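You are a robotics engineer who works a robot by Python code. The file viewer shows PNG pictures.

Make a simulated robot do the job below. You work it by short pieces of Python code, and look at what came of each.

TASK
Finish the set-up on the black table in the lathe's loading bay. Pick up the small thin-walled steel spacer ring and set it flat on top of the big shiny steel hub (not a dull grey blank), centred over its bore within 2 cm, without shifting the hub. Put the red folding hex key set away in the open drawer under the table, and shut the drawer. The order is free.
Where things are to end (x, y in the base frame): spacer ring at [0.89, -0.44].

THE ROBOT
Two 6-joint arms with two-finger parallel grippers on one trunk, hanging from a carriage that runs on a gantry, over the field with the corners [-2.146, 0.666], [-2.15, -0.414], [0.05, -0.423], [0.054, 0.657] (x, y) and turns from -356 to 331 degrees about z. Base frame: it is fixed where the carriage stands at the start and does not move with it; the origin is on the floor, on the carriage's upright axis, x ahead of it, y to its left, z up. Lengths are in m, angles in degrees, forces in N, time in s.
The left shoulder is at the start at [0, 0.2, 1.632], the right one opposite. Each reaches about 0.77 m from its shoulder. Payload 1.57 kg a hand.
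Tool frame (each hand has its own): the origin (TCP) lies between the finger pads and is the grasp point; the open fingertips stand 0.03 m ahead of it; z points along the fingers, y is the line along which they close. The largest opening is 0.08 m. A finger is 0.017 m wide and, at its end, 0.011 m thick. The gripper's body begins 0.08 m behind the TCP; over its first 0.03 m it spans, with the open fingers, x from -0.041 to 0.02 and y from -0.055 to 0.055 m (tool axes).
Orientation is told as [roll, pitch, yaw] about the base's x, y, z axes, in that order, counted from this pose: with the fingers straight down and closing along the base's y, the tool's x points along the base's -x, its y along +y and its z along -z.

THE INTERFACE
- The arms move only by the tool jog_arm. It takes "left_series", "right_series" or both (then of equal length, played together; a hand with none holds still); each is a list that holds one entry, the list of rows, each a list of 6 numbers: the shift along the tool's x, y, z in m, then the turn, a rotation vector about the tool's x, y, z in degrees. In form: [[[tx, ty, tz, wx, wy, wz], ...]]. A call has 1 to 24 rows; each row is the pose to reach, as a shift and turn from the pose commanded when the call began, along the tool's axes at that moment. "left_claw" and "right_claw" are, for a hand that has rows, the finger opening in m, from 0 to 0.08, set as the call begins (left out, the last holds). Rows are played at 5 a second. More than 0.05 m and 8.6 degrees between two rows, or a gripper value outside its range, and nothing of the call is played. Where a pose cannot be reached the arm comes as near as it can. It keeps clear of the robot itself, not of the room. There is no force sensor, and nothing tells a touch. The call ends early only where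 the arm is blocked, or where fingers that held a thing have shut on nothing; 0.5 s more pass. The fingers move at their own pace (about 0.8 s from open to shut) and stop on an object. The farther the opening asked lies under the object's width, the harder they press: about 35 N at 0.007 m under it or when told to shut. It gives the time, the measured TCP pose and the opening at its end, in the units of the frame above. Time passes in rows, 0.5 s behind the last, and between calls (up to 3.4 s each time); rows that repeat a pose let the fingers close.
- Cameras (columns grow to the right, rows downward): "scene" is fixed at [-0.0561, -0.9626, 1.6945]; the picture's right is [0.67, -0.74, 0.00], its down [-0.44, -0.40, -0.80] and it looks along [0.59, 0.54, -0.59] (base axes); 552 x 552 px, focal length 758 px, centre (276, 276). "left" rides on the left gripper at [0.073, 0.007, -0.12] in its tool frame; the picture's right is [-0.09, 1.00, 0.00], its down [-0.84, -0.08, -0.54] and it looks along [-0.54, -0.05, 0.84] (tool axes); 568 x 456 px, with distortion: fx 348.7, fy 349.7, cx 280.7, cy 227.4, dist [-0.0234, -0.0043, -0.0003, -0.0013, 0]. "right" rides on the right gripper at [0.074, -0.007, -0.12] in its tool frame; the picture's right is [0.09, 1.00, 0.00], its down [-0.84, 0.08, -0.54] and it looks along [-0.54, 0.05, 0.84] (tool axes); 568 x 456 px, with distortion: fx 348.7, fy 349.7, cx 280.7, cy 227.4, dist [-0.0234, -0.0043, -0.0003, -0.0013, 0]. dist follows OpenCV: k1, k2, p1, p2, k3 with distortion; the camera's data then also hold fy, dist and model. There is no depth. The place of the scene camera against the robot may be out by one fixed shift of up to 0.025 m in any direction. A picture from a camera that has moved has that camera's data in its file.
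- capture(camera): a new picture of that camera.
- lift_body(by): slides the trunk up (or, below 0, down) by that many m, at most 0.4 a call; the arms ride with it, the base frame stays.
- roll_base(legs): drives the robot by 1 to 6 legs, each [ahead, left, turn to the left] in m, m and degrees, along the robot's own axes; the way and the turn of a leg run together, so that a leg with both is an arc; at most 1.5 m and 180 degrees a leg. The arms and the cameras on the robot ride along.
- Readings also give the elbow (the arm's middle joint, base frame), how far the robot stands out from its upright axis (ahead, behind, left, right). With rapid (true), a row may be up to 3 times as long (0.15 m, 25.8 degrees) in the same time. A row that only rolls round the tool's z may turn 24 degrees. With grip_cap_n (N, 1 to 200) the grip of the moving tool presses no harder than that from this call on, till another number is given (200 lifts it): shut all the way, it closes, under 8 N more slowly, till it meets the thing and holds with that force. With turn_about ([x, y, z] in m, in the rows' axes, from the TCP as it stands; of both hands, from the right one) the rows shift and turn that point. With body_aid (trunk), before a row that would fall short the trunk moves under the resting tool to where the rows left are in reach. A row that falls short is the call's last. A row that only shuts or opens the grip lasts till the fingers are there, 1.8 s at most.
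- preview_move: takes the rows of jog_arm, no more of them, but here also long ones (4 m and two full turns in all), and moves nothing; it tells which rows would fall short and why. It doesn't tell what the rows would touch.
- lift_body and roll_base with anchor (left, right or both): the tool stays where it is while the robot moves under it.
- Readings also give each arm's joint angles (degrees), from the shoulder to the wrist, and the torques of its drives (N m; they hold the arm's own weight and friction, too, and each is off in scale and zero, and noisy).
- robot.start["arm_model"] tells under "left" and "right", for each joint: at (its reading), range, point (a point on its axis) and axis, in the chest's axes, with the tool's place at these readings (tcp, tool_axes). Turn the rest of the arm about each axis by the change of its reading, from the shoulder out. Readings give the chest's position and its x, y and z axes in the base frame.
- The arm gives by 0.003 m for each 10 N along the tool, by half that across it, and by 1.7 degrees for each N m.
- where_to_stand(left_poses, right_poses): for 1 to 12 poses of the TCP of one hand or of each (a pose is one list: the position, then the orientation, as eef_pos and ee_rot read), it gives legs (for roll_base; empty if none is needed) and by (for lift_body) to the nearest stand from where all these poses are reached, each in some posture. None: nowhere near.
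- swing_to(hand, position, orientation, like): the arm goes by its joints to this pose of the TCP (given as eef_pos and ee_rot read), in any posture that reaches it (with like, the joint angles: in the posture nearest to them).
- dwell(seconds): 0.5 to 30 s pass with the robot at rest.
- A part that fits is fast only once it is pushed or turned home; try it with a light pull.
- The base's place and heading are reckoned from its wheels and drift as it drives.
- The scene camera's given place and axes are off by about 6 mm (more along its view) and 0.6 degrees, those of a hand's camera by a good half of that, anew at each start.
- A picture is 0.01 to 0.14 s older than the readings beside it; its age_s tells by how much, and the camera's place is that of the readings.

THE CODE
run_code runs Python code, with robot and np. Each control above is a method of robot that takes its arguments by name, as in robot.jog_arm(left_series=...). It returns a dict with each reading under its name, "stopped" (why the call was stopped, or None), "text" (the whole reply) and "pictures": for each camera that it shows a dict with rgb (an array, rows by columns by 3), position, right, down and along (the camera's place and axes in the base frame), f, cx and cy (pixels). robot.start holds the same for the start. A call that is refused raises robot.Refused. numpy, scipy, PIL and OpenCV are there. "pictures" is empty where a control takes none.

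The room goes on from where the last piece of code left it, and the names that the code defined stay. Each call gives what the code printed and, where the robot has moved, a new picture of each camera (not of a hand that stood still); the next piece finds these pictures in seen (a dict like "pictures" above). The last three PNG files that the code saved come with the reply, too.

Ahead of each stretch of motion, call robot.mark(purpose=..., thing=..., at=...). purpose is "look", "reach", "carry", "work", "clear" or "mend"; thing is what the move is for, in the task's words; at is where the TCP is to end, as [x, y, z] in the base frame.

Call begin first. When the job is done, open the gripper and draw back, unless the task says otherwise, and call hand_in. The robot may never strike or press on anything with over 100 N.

Request:
begin()

```text
The code runs in /workdir/runs/start0.
time: 0.0
left_eef_pos: [0.2284, 0.2003, 0.9993]
left_ee_rot: [0.1, -28.7, -0.1]
left_width: 0.0799
left_joint angles: [0.0, -19.9, 0.0, 82.4, 0.0, -33.8, 0.0]
left_joint torques: [0.11, 0.91, -0.24, 3.49, 0.06, 0.46, 0.04]
left_elbow: [-0.0712, 0.2012, 1.3357]
right_eef_pos: [0.3381, -0.3104, 1.0001]
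right_ee_rot: [0.0, 0.1, 0.0]
right_width: 0.08
right_joint angles: [18.1, 30.4, 0.0, 24.7, 0.0, -55.0, -18.1]
right_joint torques: [0.16, 9.72, -0.04, 3.31, -0.05, 0.02, 0.14]
right_elbow: [0.1715, -0.259, 1.3841]
trunk travel left (down, up): [-0.631, 0.005]
robot x, y, heading: [-0.0018, -0.0003, 0.1]
stands out: [0.385, 0.132, 0.263, 0.365]
chest position: [-0.0, -0.0006, 1.6314]
chest axes: [[1.0, 0.0, 0.0], [0.0, 1.0, 0.0], [0.0, 0.0, 1.0]]
at 0 s; pictures: scene, right, left
```

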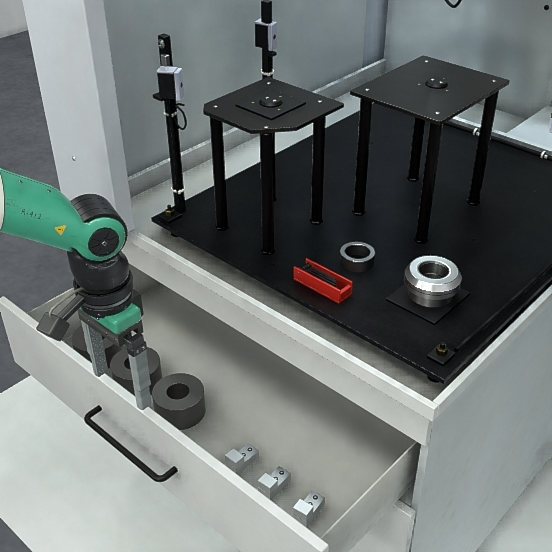

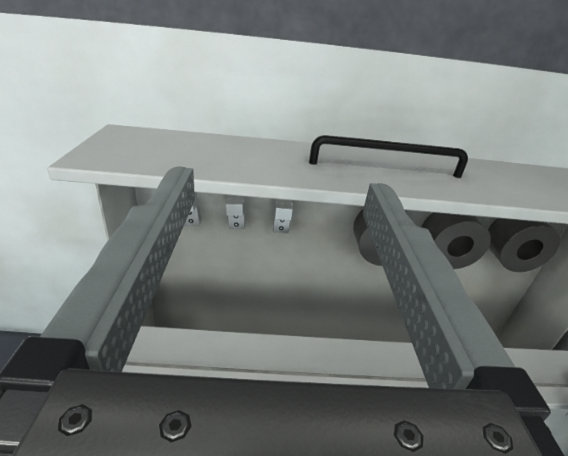

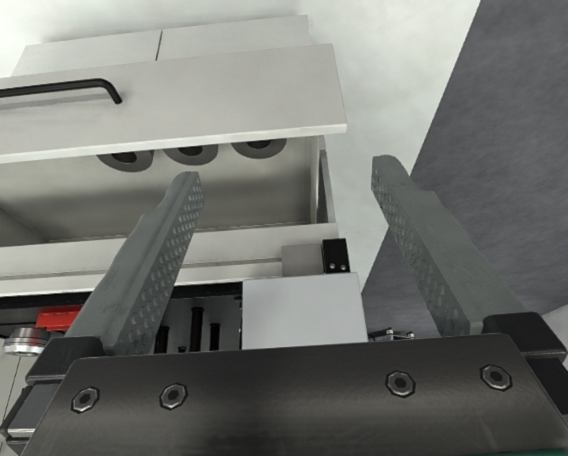

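```python
import numpy as np, cv2, json
from PIL import Image
s=robot.start
for k,v in s.items():
    if k not in('pictures','text'): print(k,v)
for c,p in s['pictures'].items():
    print(c,{k:(v if k!='rgb' else v.shape) for k,v in p.items()})
P0=s['pictures']
im=Image.fromarray(P0['scene']['rgb']); im.resize((1656,1656),Image.BICUBIC).save('scene_big.png')
im.crop((270,210,490,370)).resize((1540,1120),Image.BICUBIC).save('scene_crop.png')
```

```text
stopped None
time 0.0
left_eef_pos [0.2284, 0.2003, 0.9993]
left_ee_rot [0.1, -28.7, -0.1]
left_width 0.0799
left_joint angles [0.0, -19.9, 0.0, 82.4, 0.0, -33.8, 0.0]
left_joint torques [0.11, 0.91, -0.24, 3.49, 0.06, 0.46, 0.04]
left_elbow [-0.0712, 0.2012, 1.3357]
right_eef_pos [0.3381, -0.3104, 1.0001]
right_ee_rot [0.0, 0.1, 0.0]
right_width 0.08
right_joint angles [18.1, 30.4, 0.0, 24.7, 0.0, -55.0, -18.1]
right_joint torques [0.16, 9.72, -0.04, 3.31, -0.05, 0.02, 0.14]
right_elbow [0.1715, -0.259, 1.3841]
trunk travel left (down, up) [-0.631, 0.005]
robot x, y, heading [-0.0018, -0.0003, 0.1]
stands out [0.385, 0.132, 0.263, 0.365]
chest position [-0.0, -0.0006, 1.6314]
chest axes [[1.0, 0.0, 0.0], [0.0, 1.0, 0.0], [0.0, 0.0, 1.0]]
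arm_model {'left': {'at': [-0.04, -19.91, 0.0, 82.38, 0.01, -33.81, 0.02], 'range': [[-107.0, 107.0], [-66.0, 124.0], [0.0, 0.0], [2.0, 147.0], [-164.0, 164.0], [-55.0, 115.0], [-172.0, 172.0]], 'point': [[0.0, 0.1996, 0.0952], [0.0, 0.1996, 0.0], [-0.031, 0.1996, -0.0854], [-0.0718, 0.1996, -0.2962], [-0.0205, 0.1996, -0.3606], [0.1213, 0.1995, -0.4345], [0.1548, 0.1995, -0.4959]], 'axis': [[0.0, 0.0, 1.0], [-0.0007, -1.0, 0.0], [0.0, 0.0, 0.0], [-0.0007, -1.0, 0.0], [-0.8867, 0.0006, 0.4623], [-0.0006, -1.0, 0.0002], [-0.4796, 0.0005, 0.8775]], 'slides': [False, False, False, False, False, False, False], 'tcp': [0.2292, 0.1994, -0.6319], 'tool_axes': [[-0.8775, 0.0001, -0.4796], [0.0003, 1.0, -0.0003], [0.4796, -0.0005, -0.8775]]}, 'right': {'at': [18.09, 30.35, 0.0, 24.65, 0.0, -55.0, -18.09], 'range': [[-107.0, 107.0], [-66.0, 124.0], [0.0, 0.0], [2.0, 147.0], [-164.0, 164.0], [-55.0, 115.0], [-172.0, 172.0]], 'point': [[0.0, -0.1996, 0.0952], [0.0, -0.1996, 0.0], [0.0436, -0.2138, -0.0784], [0.1729, -0.2561, -0.2445], [0.2133, -0.2692, -0.315], [0.3378, -0.3099, -0.4067], [0.3378, -0.3099, -0.4767]], 'axis': [[0.0, 0.0, -1.0], [-0.3105, -0.9506, 0.0], [0.0, 0.0, 0.0], [-0.3105, -0.9506, 0.0], [0.7787, -0.2544, -0.5735], [-0.3105, -0.9506, 0.0], [0.0001, -0.0001, -1.0]], 'slides': [False, False, False, False, False, False, False], 'tcp': [0.3378, -0.3099, -0.6317], 'tool_axes': [[-1.0, 0.0, -0.0001], [0.0, 1.0, -0.0001], [0.0001, -0.0001, -1.0]]}}
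scene {'position': array([-0.0561, -0.9626,  1.6945]), 'right': array([ 0.6745, -0.7382,  0.    ]), 'down': array([-0.439 , -0.4011, -0.804 ]), 'along': array([ 0.5935,  0.5423, -0.5947]), 'f': 758.3, 'cx': 276.0, 'cy': 276.0, 'age_s': 0.112, 'rgb': (552, 552, 3)}
right {'position': array([ 0.2642, -0.3167,  1.1203]), 'right': array([-0.0924,  0.9957, -0.0015]), 'down': array([0.8371, 0.0786, 0.5414]), 'along': array([ 0.5392,  0.0488, -0.8407]), 'f': 348.7, 'cx': 280.7, 'cy': 227.4, 'fy': 349.7, 'dist': array([-0.0234, -0.0043, -0.0003, -0.0013,  0.    ]), 'model': 'radial', 'age_s': 0.108, 'rgb': (456, 568, 3)}
left {'position': array([0.1065, 0.2067, 1.0689]), 'right': array([0.0799, 0.9958, 0.0436]), 'down': array([ 0.474 , -0.0764,  0.8773]), 'along': array([ 0.8769, -0.0495, -0.4781]), 'f': 348.7, 'cx': 280.7, 'cy': 227.4, 'fy': 349.7, 'dist': array([-0.0234, -0.0043, -0.0003, -0.0013,  0.    ]), 'model': 'radial', 'age_s': 0.102, 'rgb': (456, 568, 3)}
at 0 s; pictures: scene_big.png, scene_crop.png
```

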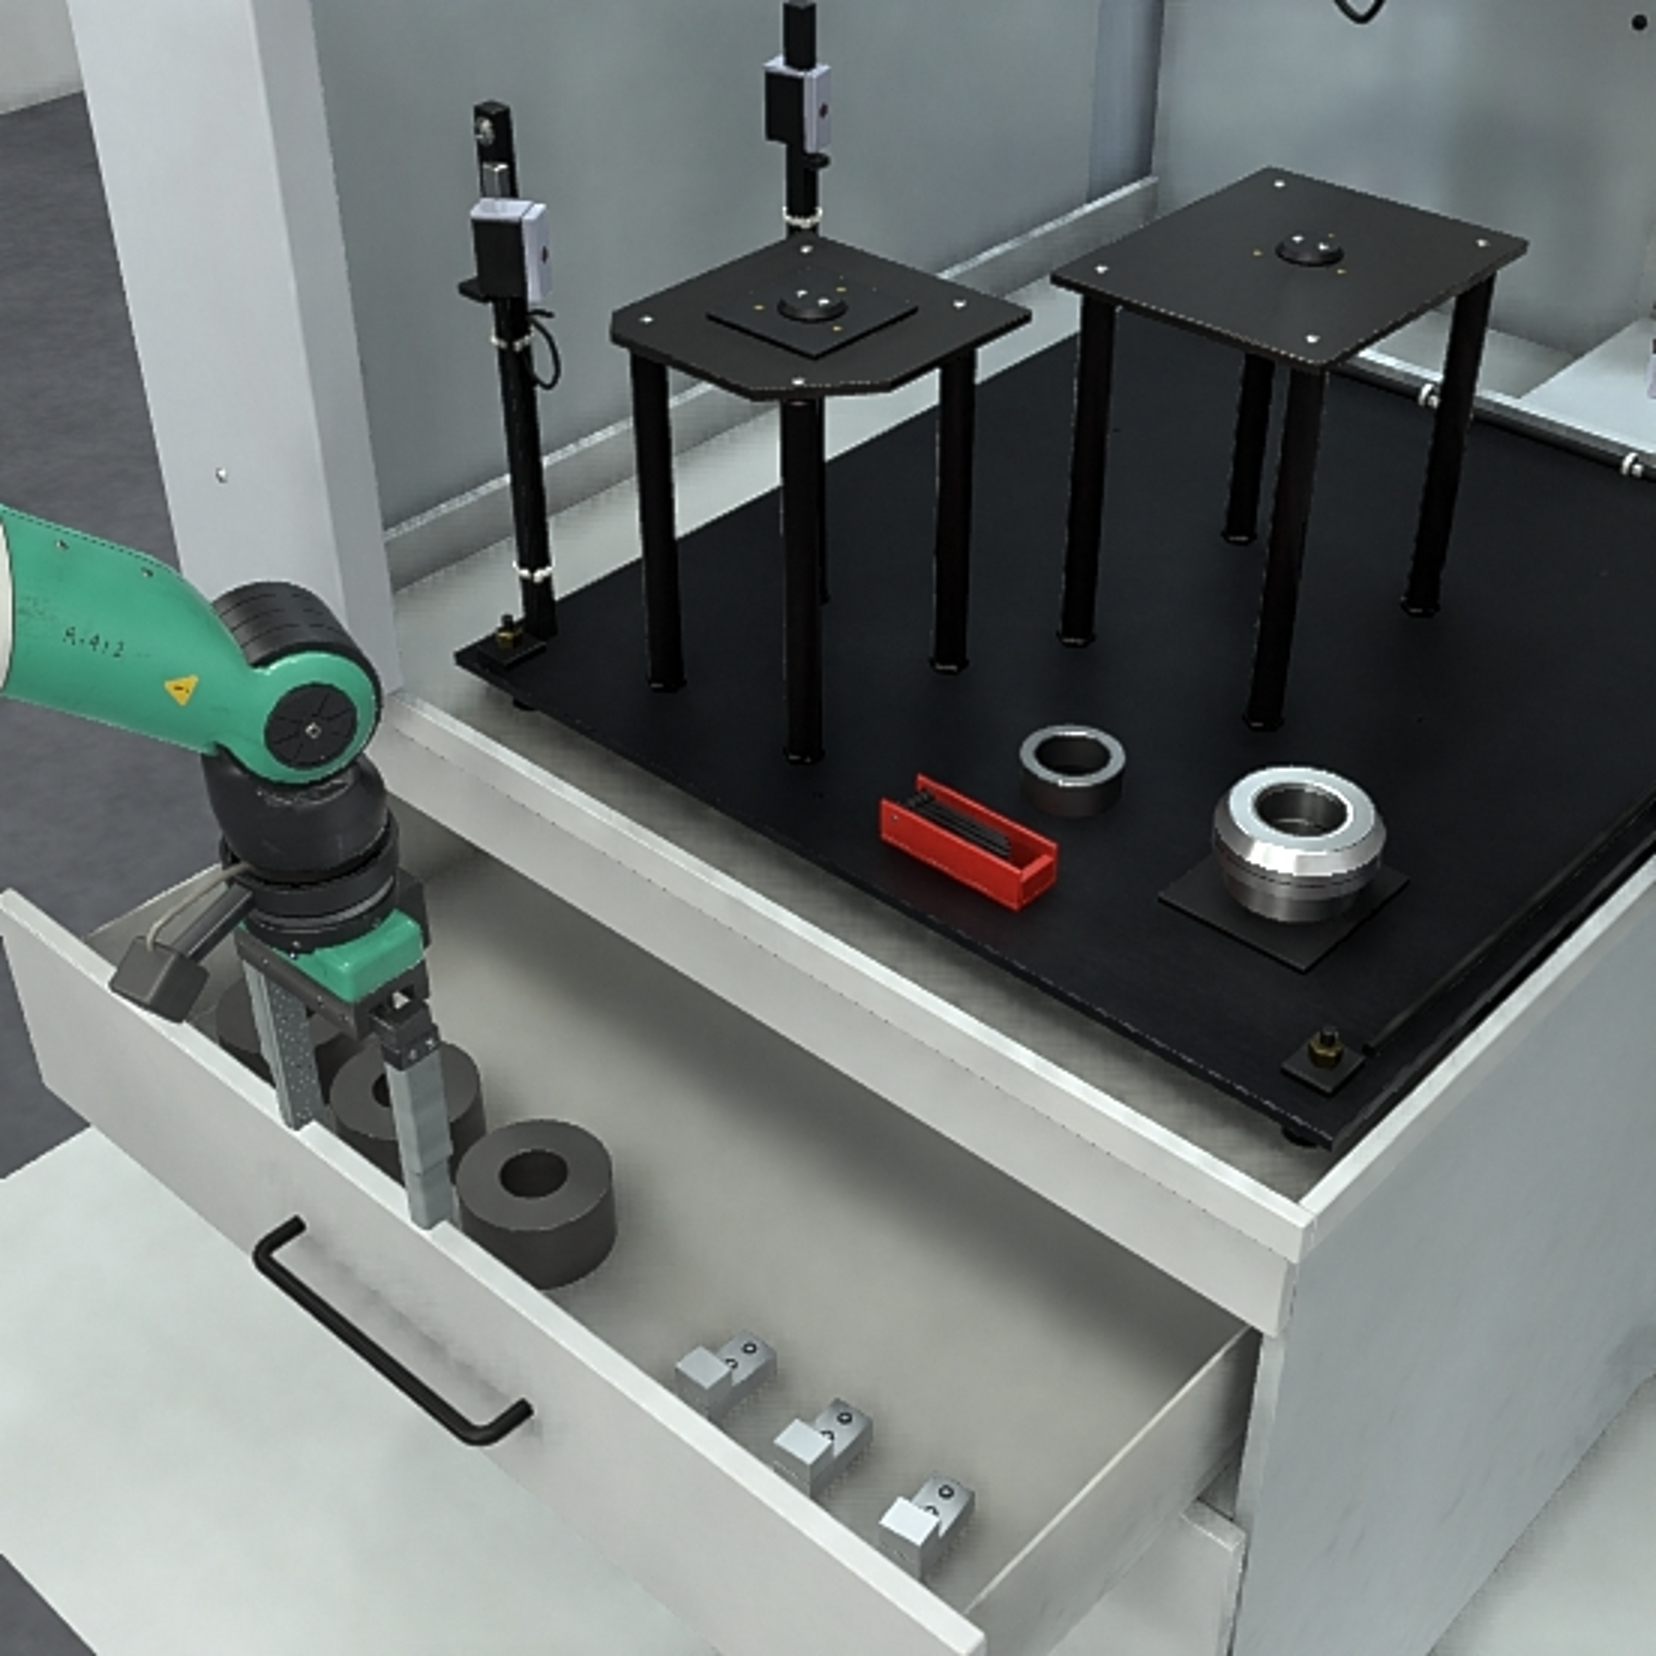

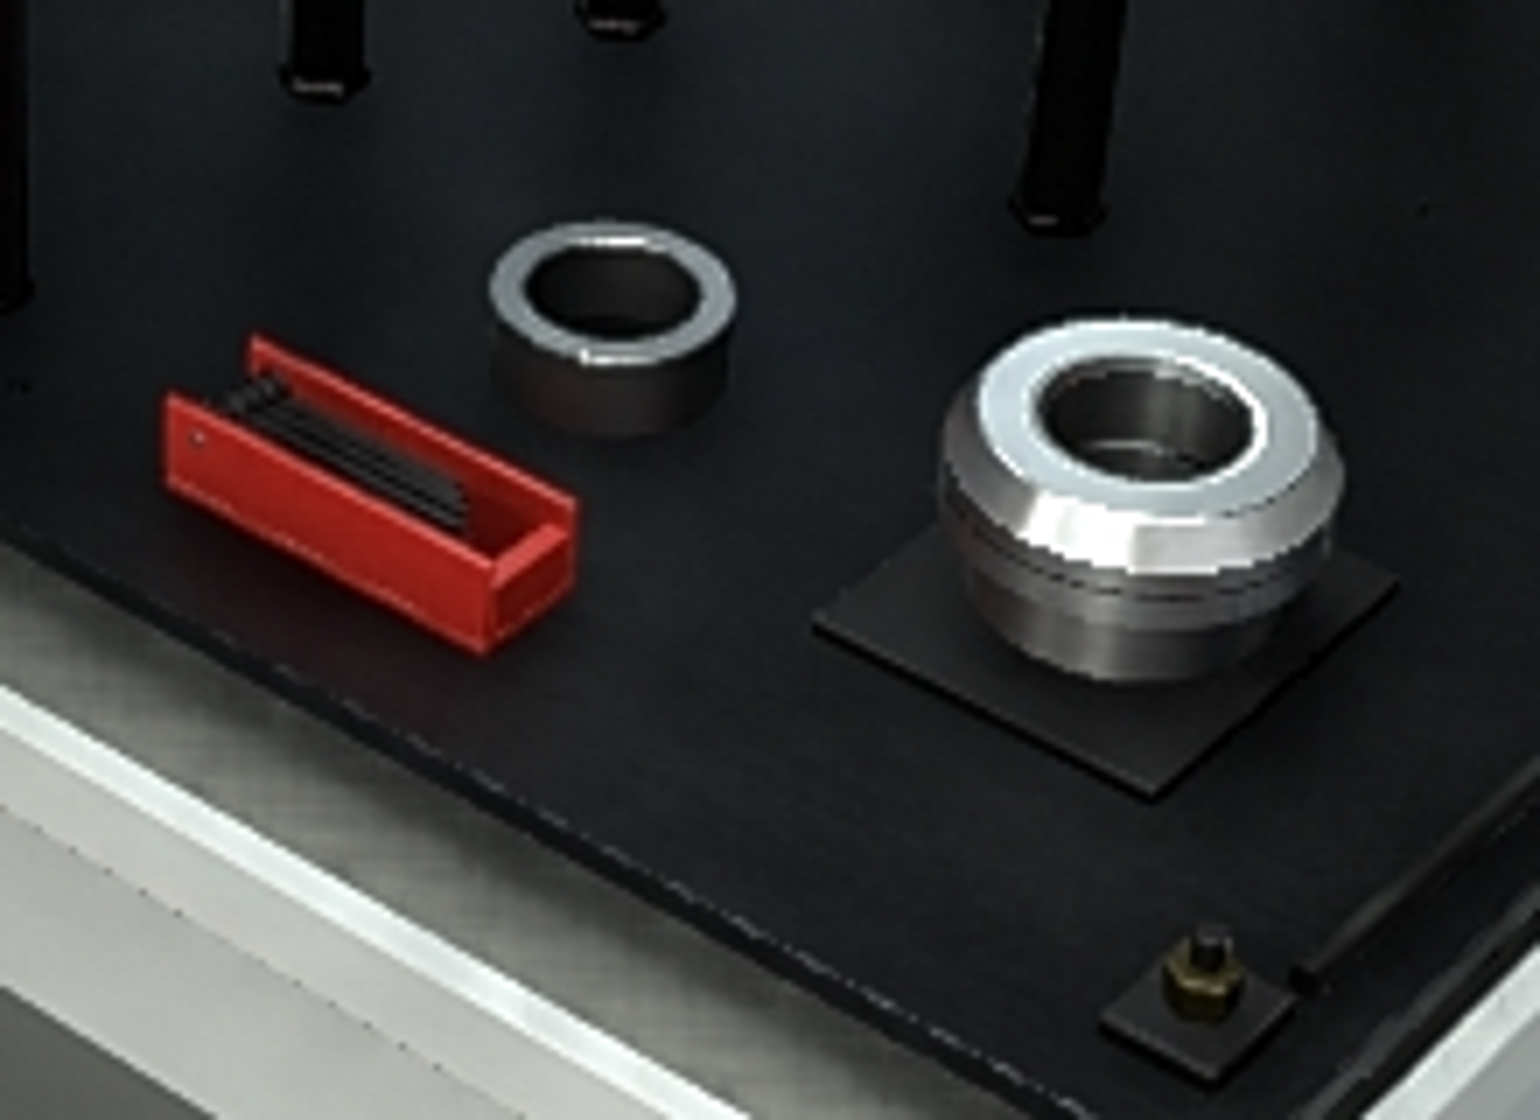

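```python
Image.fromarray(P0['right']['rgb']).resize((1704,1368),Image.BICUBIC).save('r_big.png')
Image.fromarray(P0['left']['rgb']).resize((1704,1368),Image.BICUBIC).save('l_big.png')
Image.fromarray(P0['left']['rgb']).crop((0,270,140,380)).resize((1400,1100),Image.BICUBIC).save('l_crop.png')
```

```text
at 0 s; pictures: r_big.png, l_big.png, l_crop.png
```

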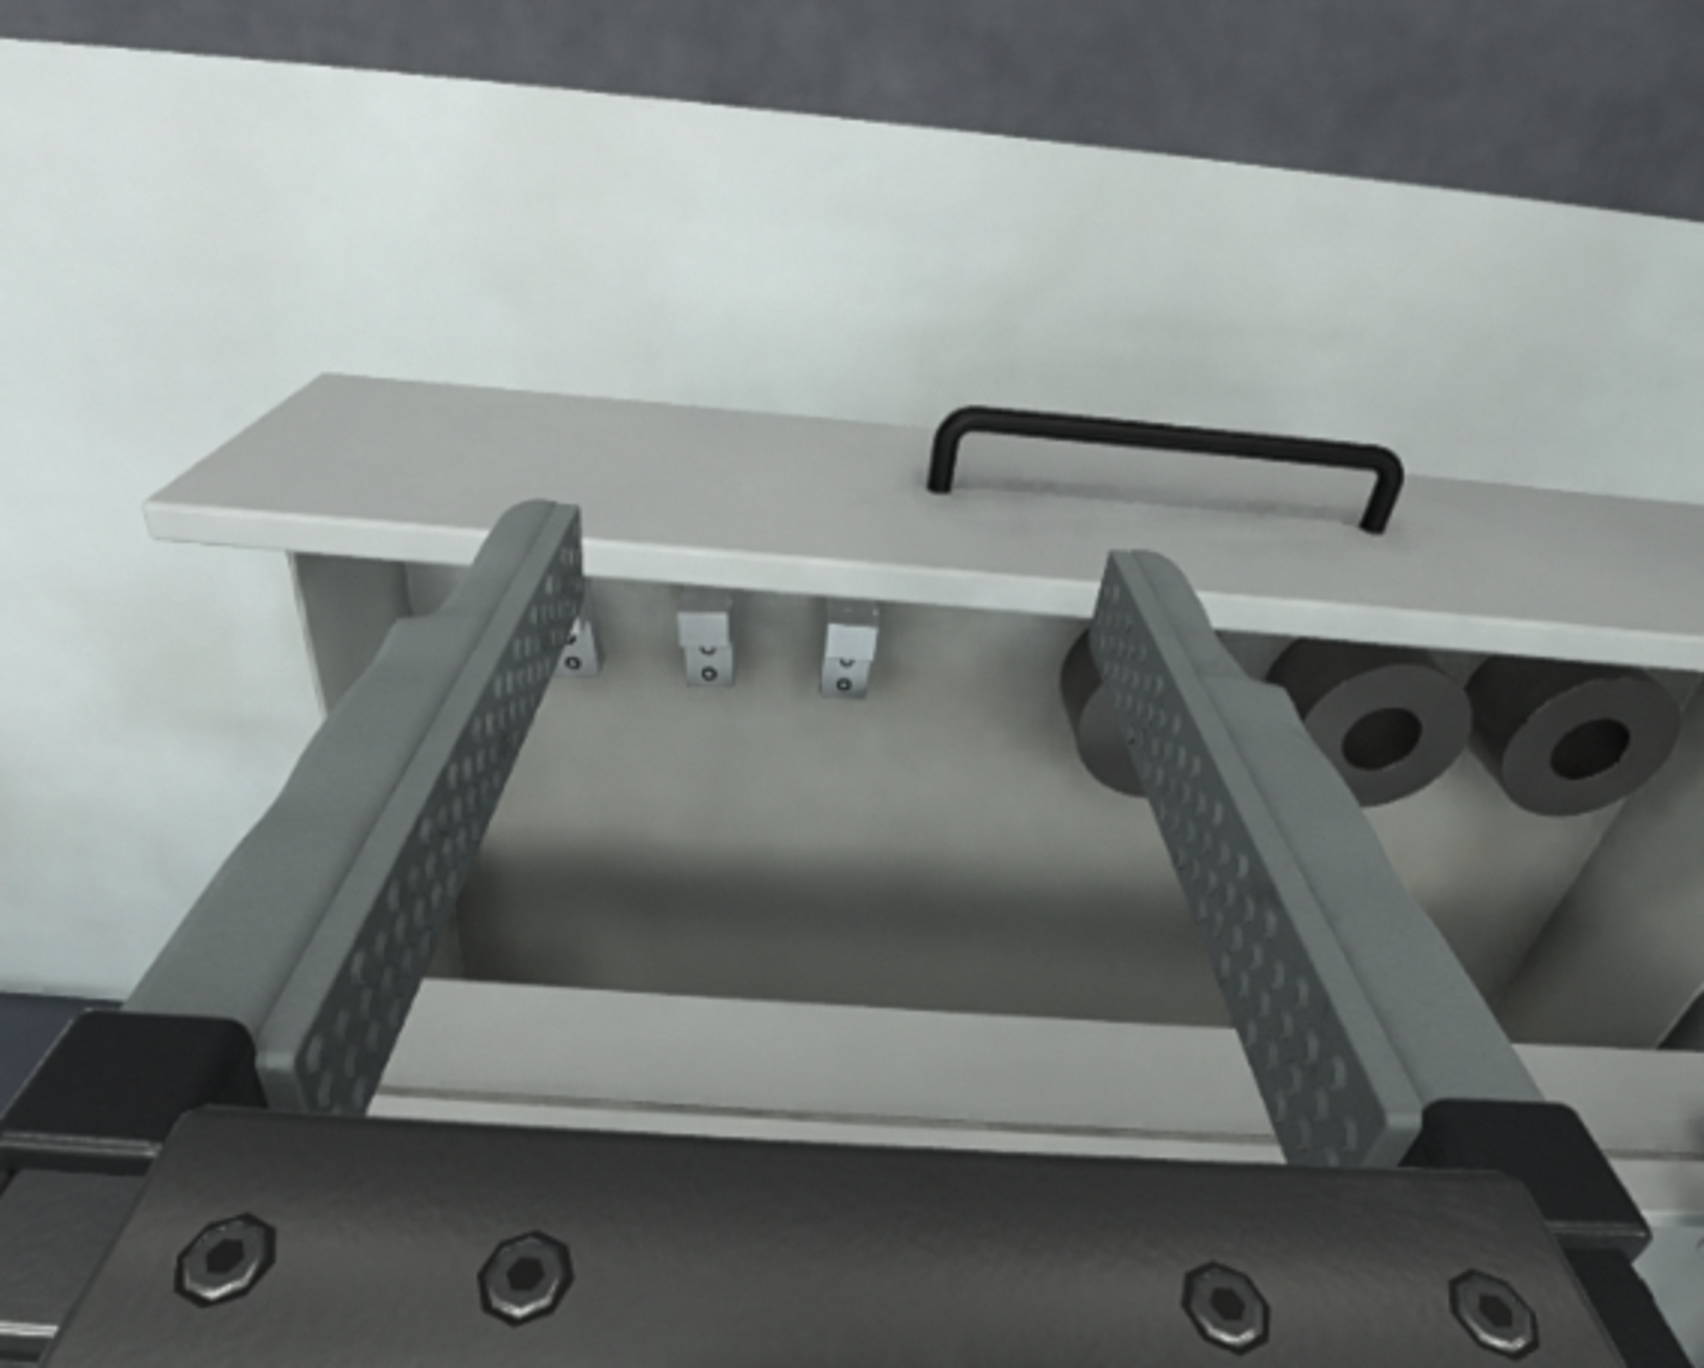

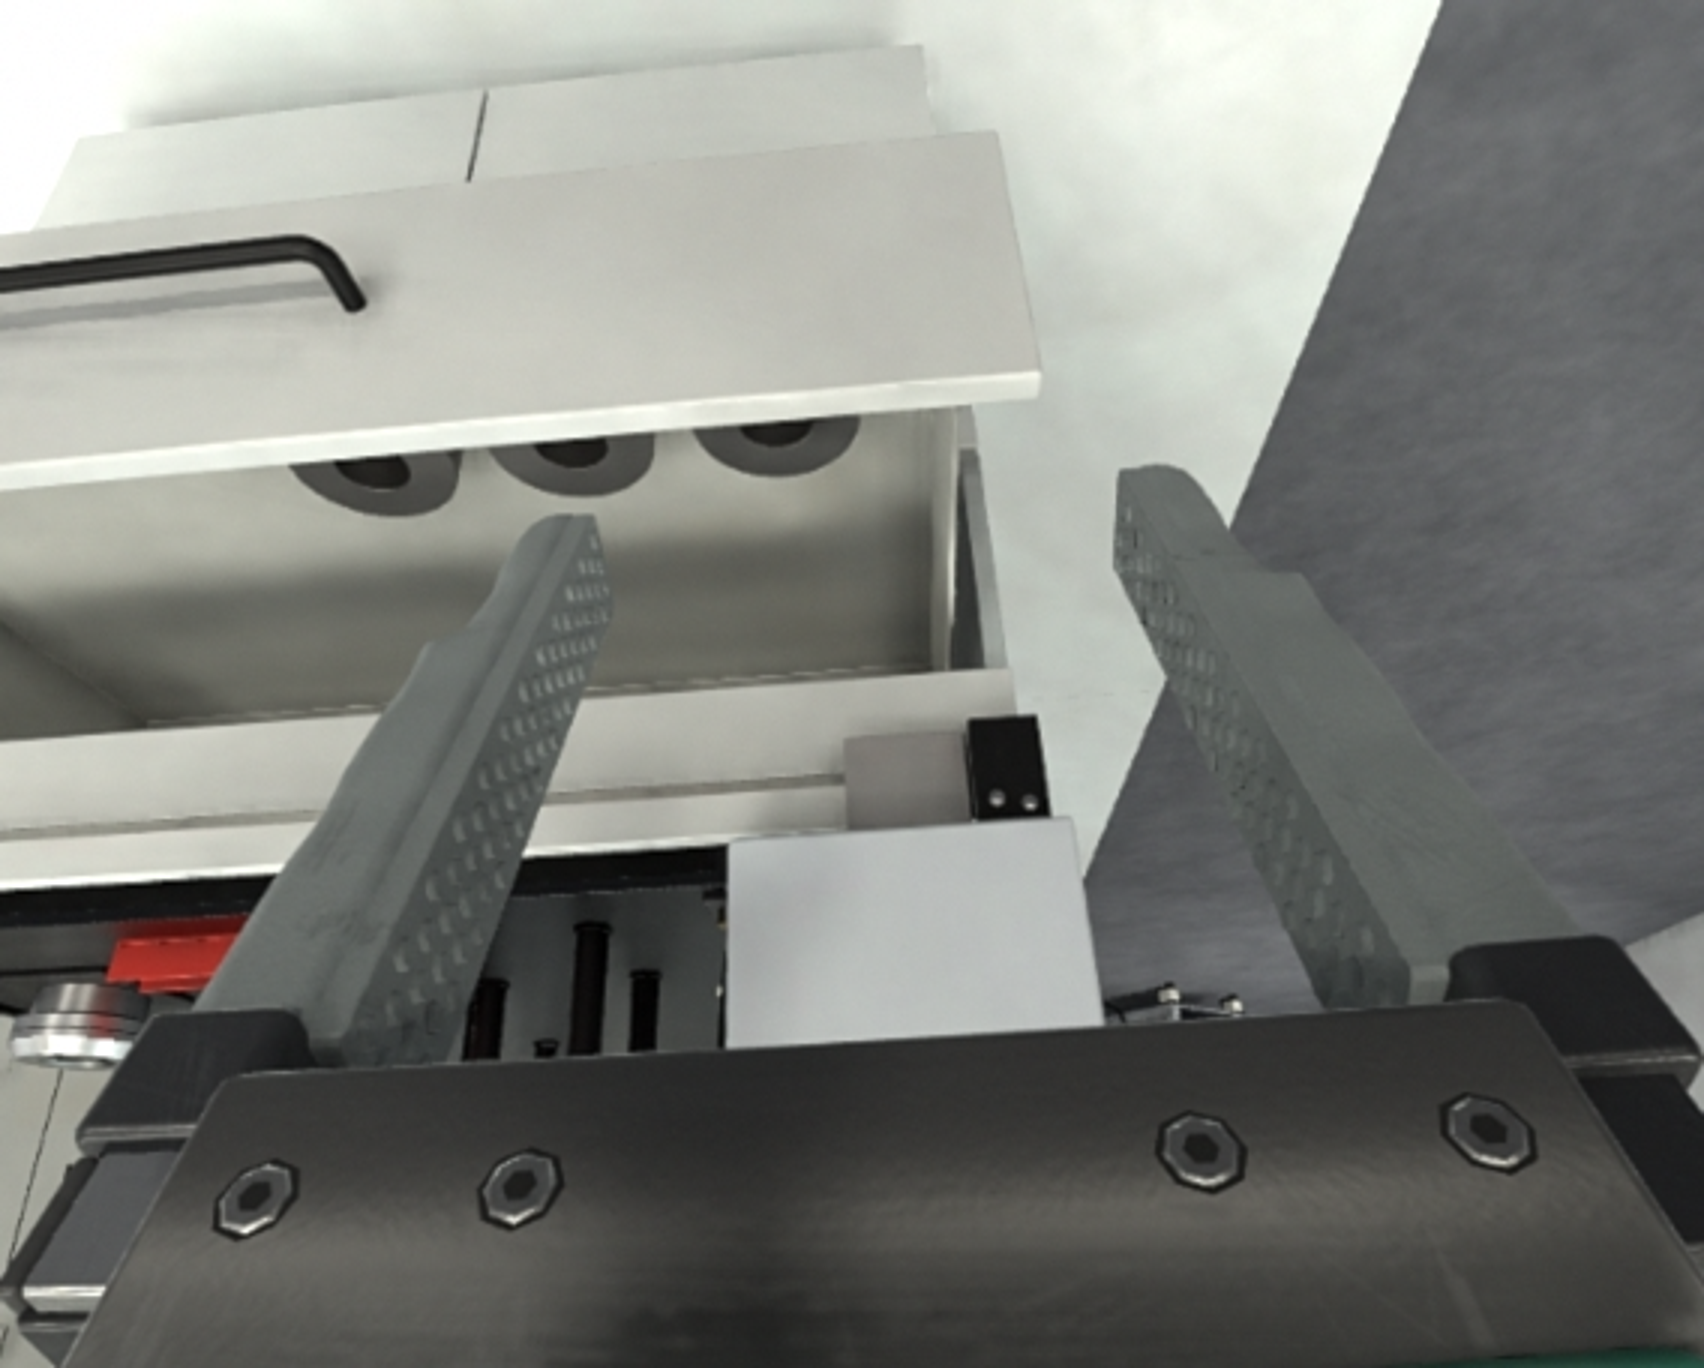

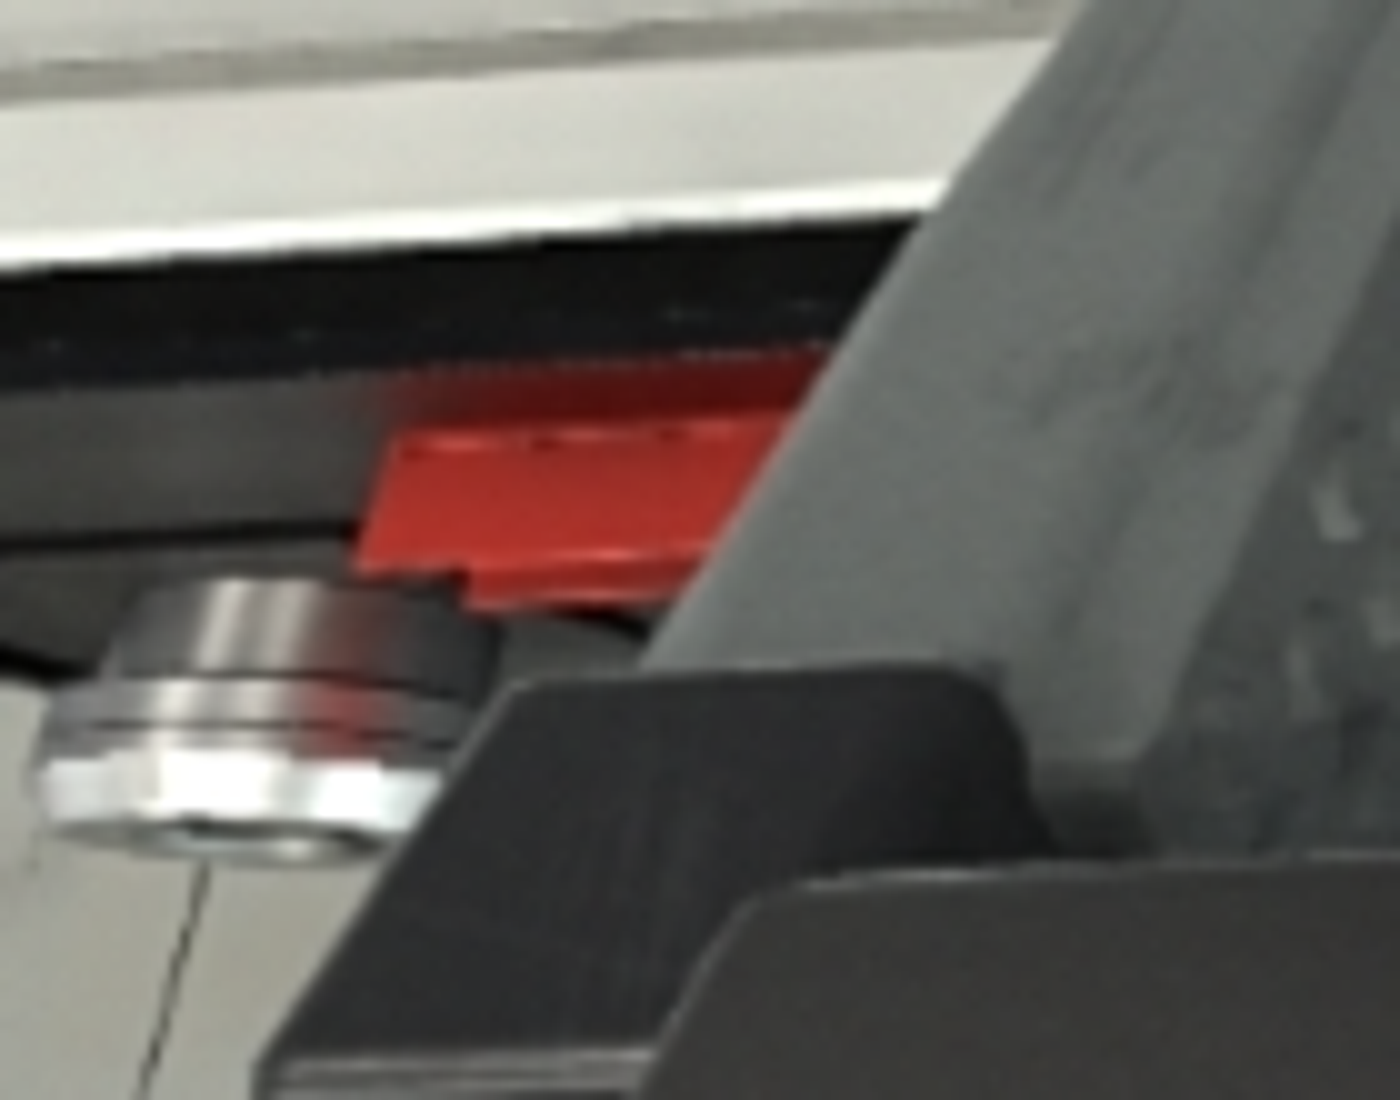

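```python
from scipy.spatial.transform import Rotation as Rot
def ray(p,uv):
    u,v=uv
    if 'dist' in p:
        K=np.array([[p['f'],0,p['cx']],[0,p['fy'],p['cy']],[0,0,1]])
        x,y=cv2.undistortPoints(np.array([[[u,v]]],float),K,np.array(p['dist'],float))[0,0]
    else:
        x,y=(u-p['cx'])/p['f'],(v-p['cy'])/p['f']
    d=x*np.array(p['right'])+y*np.array(p['down'])+np.array(p['along'])
    return np.array(p['position'],float),d/np.linalg.norm(d)
def proj(p,X):
    X=np.atleast_2d(X)-np.array(p['position'])
    x=X@np.array(p['right']);y=X@np.array(p['down']);z=X@np.array(p['along'])
    x=x/z;y=y/z
    if 'dist' in p:
        k1,k2,p1,p2,k3=p['dist'];r2=x*x+y*y;s=1+k1*r2+k2*r2**2+k3*r2**3
        x,y=x*s+2*p1*x*y+p2*(r2+2*x*x),y*s+p1*(r2+2*y*y)+2*p2*x*y
    return np.c_[p['f']*x+p['cx'],p.get('fy',p['f'])*y+p['cy']]
def tri(*obs):
    A=np.zeros((3,3));b=np.zeros(3);rs=[]
    for p,uv in obs:
        o,d=ray(p,uv);M=np.eye(3)-np.outer(d,d);A+=M;b+=M@o;rs.append((o,d))
    X=np.linalg.solve(A,b)
    return X.round(4),[round(float(np.linalg.norm(np.cross(X-o,d))),4) for o,d in rs]
def onz(p,uv,z):
    o,d=ray(p,uv);return (o+d*(z-o[2])/d[2]).round(4)
def b3(u,v): return ((u+.5)/3-.5,(v+.5)/3-.5)
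S,R,L=P0['scene'],P0['right'],P0['left']
sc=lambda u,v:(270+(u+.5)/7-.5,210+(v+.5)/7-.5)
lc=lambda u,v:((u+.5)/10-.5,270+(v+.5)/10-.5)
print('handle foot R',tri((S,b3(528,1408)),(R,b3(939,490))))
print('handle foot L',tri((S,b3(300,1222)),(R,b3(1372,530)),(L,b3(356,305))), tri((R,b3(1372,530)),(L,b3(356,305))))
print('front top outer corner R',tri((S,b3(968,1655)),(R,b3(146,503))))
print('front top inner corner R',tri((S,b3(985,1635)),(R,b3(152,538))))
print('front top inner corner L',tri((S,b3(10,888)),(L,b3(1039,398))))
print('front bottom corner L',tri((S,b3(45,1085)),(L,b3(997,130))))
print('jaw3 screw',tri((S,b3(749,1348)),(R,b3(843,684))))
print('jaw2 screw',tri((S,b3(845,1417)),(R,b3(709,674))))
print('jaw1 screw',tri((S,b3(946,1492)),(R,b3(573,662))))
print('blank mid',tri((R,b3(1381,738)),(L,b3(568,443))))
print('key front-right bottom',tri((S,sc(485,658)),(L,lc(397,432))))
print('key front-right top',tri((S,sc(490,567)),(L,lc(355,570))))
print('hub top',tri((S,sc(1148,418)),(L,lc(235,835))))
print('leg',tri((S,b3(803,757)),(L,b3(490,982))), tri((S,b3(665,686)),(L,b3(592,927))))
print('fingers in scene', proj(S,[[0.3381,-0.3104-0.045,0.97],[0.3381,-0.3104+0.045,0.97]])*3)
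```

```text
handle foot R (array([ 0.4594, -0.2527,  0.6392]), [0.0025, 0.0025])
handle foot L (array([ 0.4529, -0.0432,  0.6505]), [0.0049, 0.0041, 0.0039]) (array([ 0.4488, -0.0417,  0.6534]), [0.0024, 0.0024])
front top outer corner R (array([ 0.4567, -0.5814,  0.7323]), [0.0026, 0.0026])
front top inner corner R (array([ 0.4704, -0.5813,  0.7343]), [0.0019, 0.0019])
front top inner corner L (array([0.4728, 0.2832, 0.7311]), [0.0021, 0.0021])
front bottom corner L (array([0.4585, 0.2836, 0.5561]), [0.0031, 0.0031])
jaw3 screw (array([ 0.6089, -0.2856,  0.588 ]), [0.0024, 0.0024])
jaw2 screw (array([ 0.6085, -0.3666,  0.5895]), [0.0024, 0.0024])
jaw1 screw (array([ 0.6069, -0.4476,  0.5908]), [0.0025, 0.0025])
blank mid (array([0.5808, 0.0216, 0.6343]), [0.003, 0.003])
key front-right bottom (array([ 0.7841, -0.3436,  0.8619]), [0.0039, 0.0039])
key front-right top (array([ 0.7836, -0.3439,  0.8908]), [0.0041, 0.0041])
hub top (array([ 0.9039, -0.4525,  0.9218]), [0.0067, 0.0067])
leg (array([ 0.8458, -0.1135,  0.866 ]), [0.0234, 0.0234]) (array([ 0.816 , -0.0169,  0.8628]), [0.0023, 0.0023])
fingers in scene [[ 410.71753029 1207.63638713]
 [ 285.32456764 1111.12701893]]
at 0 s; pictures: none, as the robot has not moved
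```

```python
from scipy.optimize import least_squares
def adj(p,d):
    q=dict(p);Rm=Rot.from_rotvec(d[3:6]).as_matrix()
    q['position']=np.array(p['position'])+d[:3]
    for k in('right','down','along'): q[k]=Rm@np.array(p[k])
    return q
feats={
'hR':[('S',b3(528,1408)),('R',b3(939,490))],
'hL':[('S',b3(300,1222)),('R',b3(1372,530)),('L',b3(356,305))],
'fR':[('S',b3(985,1635)),('R',b3(152,538))],
'fL':[('S',b3(10,888)),('L',b3(1039,398))],
'fbL':[('S',b3(45,1085)),('L',b3(997,130))],
'j3':[('S',b3(749,1348)),('R',b3(843,684))],
'j2':[('S',b3(845,1417)),('R',b3(709,674))],
'j1':[('S',b3(946,1492)),('R',b3(573,662))],
'kb':[('S',sc(485,658)),('L',lc(397,432))],
'kt':[('S',sc(490,567)),('L',lc(355,570))],
'hub':[('S',sc(1148,418)),('L',lc(235,835))],
'leg':[('S',b3(665,683)),('L',b3(592,929))],
}
names=list(feats);cams={'S':S,'R':R,'L':L}
X0=np.array([tri(*[(cams[c],uv) for c,uv in feats[n]])[0] for n in names])
def res(x):
    C={'S':adj(S,x[:6]),'R':adj(R,x[6:12]),'L':adj(L,x[12:18])};X=x[18:].reshape(-1,3);r=[]
    for n,Xi in zip(names,X):
        for c,uv in feats[n]: r+=list((proj(C[c],Xi)[0]-uv)/0.7)
    r+=list(x[:3]/0.014)+list(x[3:6]/np.radians(.5))
    for o in(6,12): r+=list(x[o:o+3]/0.003)+list(x[o+3:o+6]/np.radians(.3))
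    r+=list((X[names.index('hub')][:2]-[0.89,-0.44])/0.004)
    r+=list((proj(C['S'],[0.3381,-0.3104-0.0455,0.9701])[0]-b3(432,1219))/1.5)
    r+=list((proj(C['S'],[0.3381,-0.3104+0.0455,0.9701])[0]-b3(301,1119))/1.5)
    return np.array(r)
sol=least_squares(res,np.r_[np.zeros(18),X0.ravel()]);x=sol.x
print(sol.cost,x[:18].reshape(3,6).round(4))
for n,Xi in zip(names,x[18:].reshape(-1,3)): print(n,Xi.round(4))
dS=x[:6].copy();S1=adj(S,dS);R1=adj(R,x[6:12]);L1=adj(L,x[12:18])
zt=x[18:].reshape(-1,3)[names.index('kb')][2];zk=x[18:].reshape(-1,3)[names.index('kt')][2]
print('key top',[onz(S1,sc(*uv),zk) for uv in[(168,392),(490,567),(580,497),(253,335)]])
print('key bottom',[onz(S1,sc(*uv),zt) for uv in[(166,488),(485,658),(574,588)]])
for h in(.025,.03): print('ring',h,[onz(S1,sc(*uv),zt+h) for uv in[(613,292),(489,292),(738,295),(613,364)]],onz(S1,sc(610,437),zt))
zh=x[18:].reshape(-1,3)[names.index('hub')][2]
print('hub',[onz(S1,sc(*uv),zh) for uv in[(977,410),(1320,428),(1035,414),(1260,424)]])
im.crop((20,260,170,420)).resize((1350,1440),Image.BICUBIC).save('scene_hand.png')
```

```text
4.249435716677344 [[ 0.0082  0.0128 -0.0065  0.0035  0.0075  0.002 ]
 [-0.0007  0.0009  0.0004  0.0013 -0.0002  0.0009]
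 [ 0.0014  0.0002  0.0015 -0.0037 -0.0041  0.0021]]
hR [ 0.4483 -0.2532  0.6584]
hL [ 0.4484 -0.0414  0.6588]
fR [ 0.4621 -0.5718  0.7451]
fL [0.4636 0.2802 0.7423]
fbL [0.4491 0.2799 0.5721]
j3 [ 0.5924 -0.2851  0.6089]
j2 [ 0.5934 -0.3631  0.6081]
j1 [ 0.5929 -0.4414  0.6077]
kb [ 0.7737 -0.3349  0.8682]
kt [ 0.7733 -0.3352  0.8966]
hub [ 0.8916 -0.4418  0.9277]
leg [ 0.8042 -0.0129  0.8707]
key top [array([ 0.7749, -0.2292,  0.8966]), array([ 0.7729, -0.3355,  0.8966]), array([ 0.8098, -0.3343,  0.8966]), array([ 0.8084, -0.2289,  0.8966])]
key bottom [array([ 0.7726, -0.2308,  0.8682]), array([ 0.7729, -0.3354,  0.8682]), array([ 0.8097, -0.3344,  0.8682])]
ring 0.025 [array([ 0.8898, -0.2831,  0.8932]), array([ 0.8682, -0.259 ,  0.8932]), array([ 0.9105, -0.3083,  0.8932]), array([ 0.8641, -0.303 ,  0.8932])] [ 0.8664 -0.302   0.8682]
ring 0.03 [array([ 0.8839, -0.2873,  0.8982]), array([ 0.8624, -0.2633,  0.8982]), array([ 0.9045, -0.3123,  0.8982]), array([ 0.8584, -0.307 ,  0.8982])] [ 0.8664 -0.302   0.8682]
hub [array([ 0.8682, -0.4084,  0.9277]), array([ 0.9173, -0.4741,  0.9277]), array([ 0.8762, -0.4198,  0.9277]), array([ 0.909 , -0.4625,  0.9277])]
at 0 s; pictures: scene_hand.png
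```

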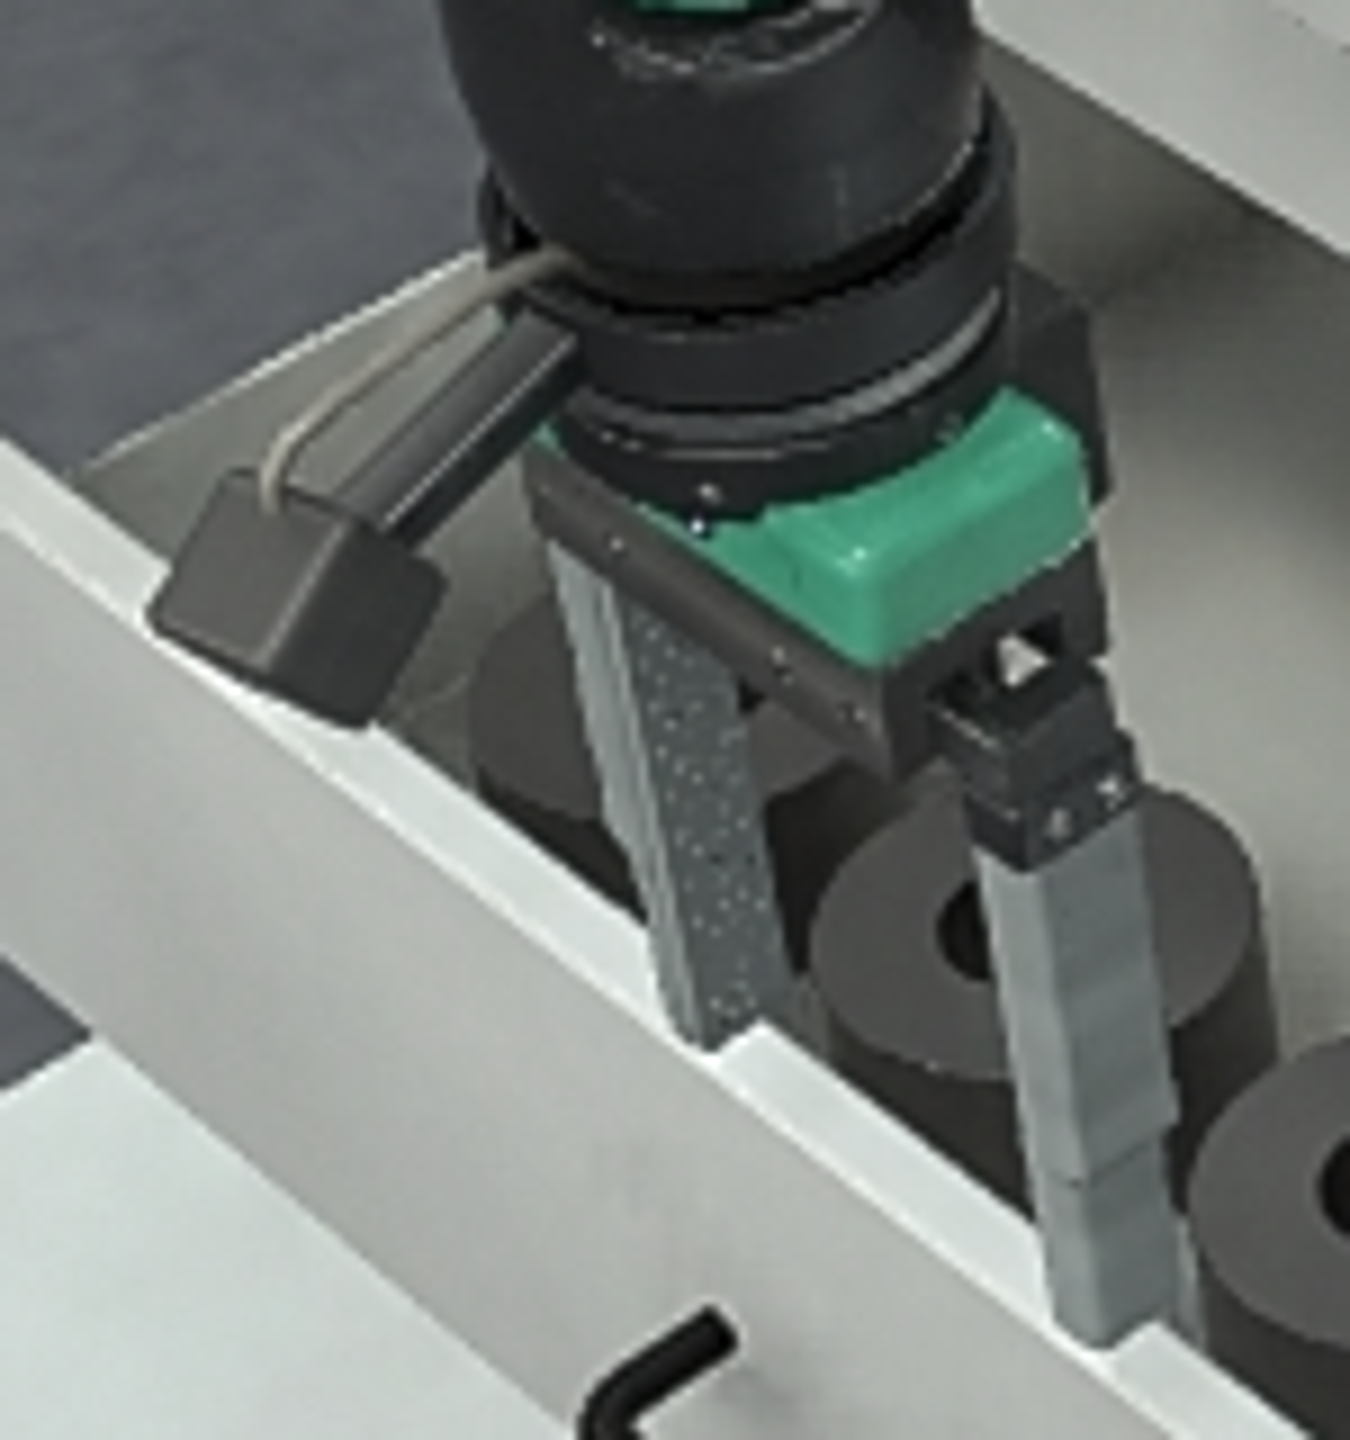

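```python
def onx(p,uv,xv):
    o,d=ray(p,uv);return (o+d*(xv-o[0])/d[0]).round(4)
def ony(p,uv,yv):
    o,d=ray(p,uv);return (o+d*(yv-o[1])/d[1]).round(4)
legs=[onz(S1,b3(*uv),zt) for uv in[(665,683),(803,755),(949,662),(1076,636),(1263,720),(1420,606)]]
print('legs',legs)
print('plate1 top',onx(S1,b3(798,381),legs[1][0]),onx(S1,b3(646,319),legs[0][0]),onx(S1,b3(959,303),legs[2][0]))
print('plate2 top',onx(S1,b3(1312,338),legs[4][0]),onx(S1,b3(1102,268),legs[3][0]))
z1=onx(S1,b3(798,381),legs[1][0])[2];z2=onx(S1,b3(1312,338),legs[4][0])[2]
print([onz(S1,b3(*uv),z1) for uv in[(612,333),(752,392),(890,381),(1031,314),(808,232)]])
print([onz(S1,b3(*uv),z2) for uv in[(1052,274),(1320,366),(1529,243),(1270,167)]])
print('table corners',onz(S1,b3(455,655),zt),onz(S1,b3(1335,1138),zt))
print('apron corner R',[ony(S1,b3(*uv),-0.572) for uv in[(1308,1222),(1302,1262),(1280,1335),(1243,1530)]])
print('apron L', ony(L1,b3(1012,670),0.28))
# apron lower edge: from scene + right + left
for xv in(.69,.70,.71,.72):
    print(xv,onx(S1,b3(900,1110),xv),onx(R1,b3(800,1003),xv),onx(L1,b3(800,685),xv),' rim top',onx(S1,b3(1000,1047),xv),onx(L1,b3(600,846),xv))
print('blank',[onz(S1,b3(534,1172),z) for z in (.63,.64,.65)],tri((R1,b3(1381,738)),(L1,b3(568,443))),tri((R1,b3(1589,748)),(L1,b3(778,424))))
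im.crop((140,360,340,540)).resize((1600,1440),Image.BICUBIC).save('scene_dr.png')
Image.fromarray(R['rgb']).crop((170,180,400,280)).resize((1610,700),Image.BICUBIC).save('r_dr.png')

AM=s['arm_model']['right']
def fk(q,AM=AM,allp=False):
    T=np.eye(4);pts=[]
    for i in range(7):
        a=np.array(AM['axis'][i],float);p=np.array(AM['point'][i])
        pts.append(T[:3,:3]@p+T[:3,3])
        if np.linalg.norm(a)<.1: continue
        Rm=Rot.from_rotvec(a/np.linalg.norm(a)*np.radians(q[i]-AM['at'][i])).as_matrix()
        M=np.eye(4);M[:3,:3]=Rm;M[:3,3]=p-Rm@p;T=T@M
    pos=T[:3,:3]@np.array(AM['tcp'])+T[:3,3];Rt=T[:3,:3]@np.array(AM['tool_axes']).T
    return (pos,Rt,np.array(pts)) if allp else (pos,Rt)
R0=np.diag([-1.,1,-1])
def rpy2R(r): return Rot.from_euler('xyz',r,degrees=True).as_matrix()@R0
def R2rpy(M): return Rot.from_matrix(M@R0).as_euler('xyz',degrees=True)
print(rpy2R(s['left_ee_rot']).T.round(3))
def Rz(a): return Rot.from_euler('z',a,degrees=True).as_matrix()
lo=np.array([r[0] for r in AM['range']]);hi=np.array([r[1] for r in AM['range']]);idx=[0,1,3,4,5,6]
def ik(pos,Rt,base,q0):
    bx,by,bz,h=base;B=Rz(h);pc=B.T@(np.array(pos)-[bx,by,bz]);Rc=B.T@Rt
    def f(v):
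        q=np.zeros(7);q[idx]=v;p,M=fk(q)
        return np.r_[(p-pc)*1000,Rot.from_matrix(M.T@Rc).as_rotvec(degrees=True)*2]
    r=least_squares(f,np.clip(np.array(q0,float)[idx],lo[idx]+1e-3,hi[idx]-1e-3),bounds=(lo[idx],hi[idx]))
    q=np.zeros(7);q[idx]=r.x;return q.round(1),round(float(np.linalg.norm(r.fun)),1)
for rot in([0,0,90],[0,0,-90],[15,0,-90],[-15,0,90]):
    print(rot,rpy2R(rot)[:,2].round(2),robot.where_to_stand(right_poses=[[0.791,-0.282,0.903]+rot])['text'])
print(robot.where_to_stand(right_poses=[[0.875,-0.283,0.90,0,-40,0],[0.875,-0.44,0.96,0,-40,0]])['text'])
```

```text
legs [array([ 0.8057, -0.0111,  0.8682]), array([ 0.8058, -0.1359,  0.8682]), array([ 0.9506, -0.1342,  0.8682]), array([ 1.0333, -0.1773,  0.8682]), array([ 1.0323, -0.3292,  0.8682]), array([ 1.2231, -0.3305,  0.8682])]
plate1 top [ 0.8058 -0.1371  1.1252] [ 0.8057 -0.0137  1.1261] [ 0.9506 -0.1341  1.1236]
plate2 top [ 1.0323 -0.3293  1.1321] [ 1.0333 -0.1783  1.1321]
[array([ 0.7801, -0.0116,  1.1252]), array([ 0.7786, -0.1274,  1.1252]), array([ 0.8402, -0.1758,  1.1252]), array([ 0.964 , -0.1786,  1.1252]), array([0.9684, 0.0066, 1.1252])]
[array([ 1.0058, -0.1612,  1.1321]), array([ 1.0039, -0.3529,  1.1321]), array([ 1.2399, -0.3533,  1.1321]), array([ 1.2429, -0.1602,  1.1321])]
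table corners [0.7353 0.1193 0.8682] [ 0.7372 -0.5706  0.8682]
apron corner R [array([ 0.7203, -0.572 ,  0.8212]), array([ 0.7211, -0.572 ,  0.7905]), array([ 0.7099, -0.572 ,  0.7429]), array([ 0.7041, -0.572 ,  0.5801])]
apron L [0.6834 0.28   0.7592]
0.69 [ 0.69   -0.3197  0.7605] [ 0.69   -0.298   0.7603] [0.69   0.1467 0.7553]  rim top [ 0.69   -0.3905  0.8529] [0.69   0.0247 0.8542]
0.7 [ 0.7    -0.3111  0.7479] [ 0.7    -0.2975  0.7518] [0.7    0.1457 0.7499]  rim top [ 0.7    -0.3829  0.8416] [0.7    0.0216 0.8504]
0.71 [ 0.71   -0.3026  0.7354] [ 0.71   -0.2971  0.7434] [0.71   0.1447 0.7445]  rim top [ 0.71   -0.3753  0.8303] [0.71   0.0184 0.8467]
0.72 [ 0.72   -0.294   0.7228] [ 0.72   -0.2967  0.7349] [0.72   0.1436 0.7391]  rim top [ 0.72   -0.3677  0.819 ] [0.72   0.0153 0.843 ]
blank [array([ 0.5913, -0.0929,  0.63  ]), array([ 0.5853, -0.101 ,  0.64  ]), array([ 0.5792, -0.1091,  0.65  ])] (array([0.5795, 0.0218, 0.6399]), [0.0007, 0.0007]) (array([0.5772, 0.1487, 0.6393]), [0.0008, 0.0008])
[[-0.877  0.002 -0.48 ]
 [ 0.001  1.     0.002]
 [ 0.48   0.001 -0.877]]
[0, 0, 90] [ 0.  0. -1.] legs: None
by: None
[0, 0, -90] [ 0.  0. -1.] legs: None
by: None
[15, 0, -90] [ 0.26  0.   -0.97] legs: None
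by: None
[-15, 0, 90] [ 0.26 -0.   -0.97] legs: None
by: None
legs: None
by: None
at 0 s; pictures: scene, scene_dr.png, r_dr.png
```

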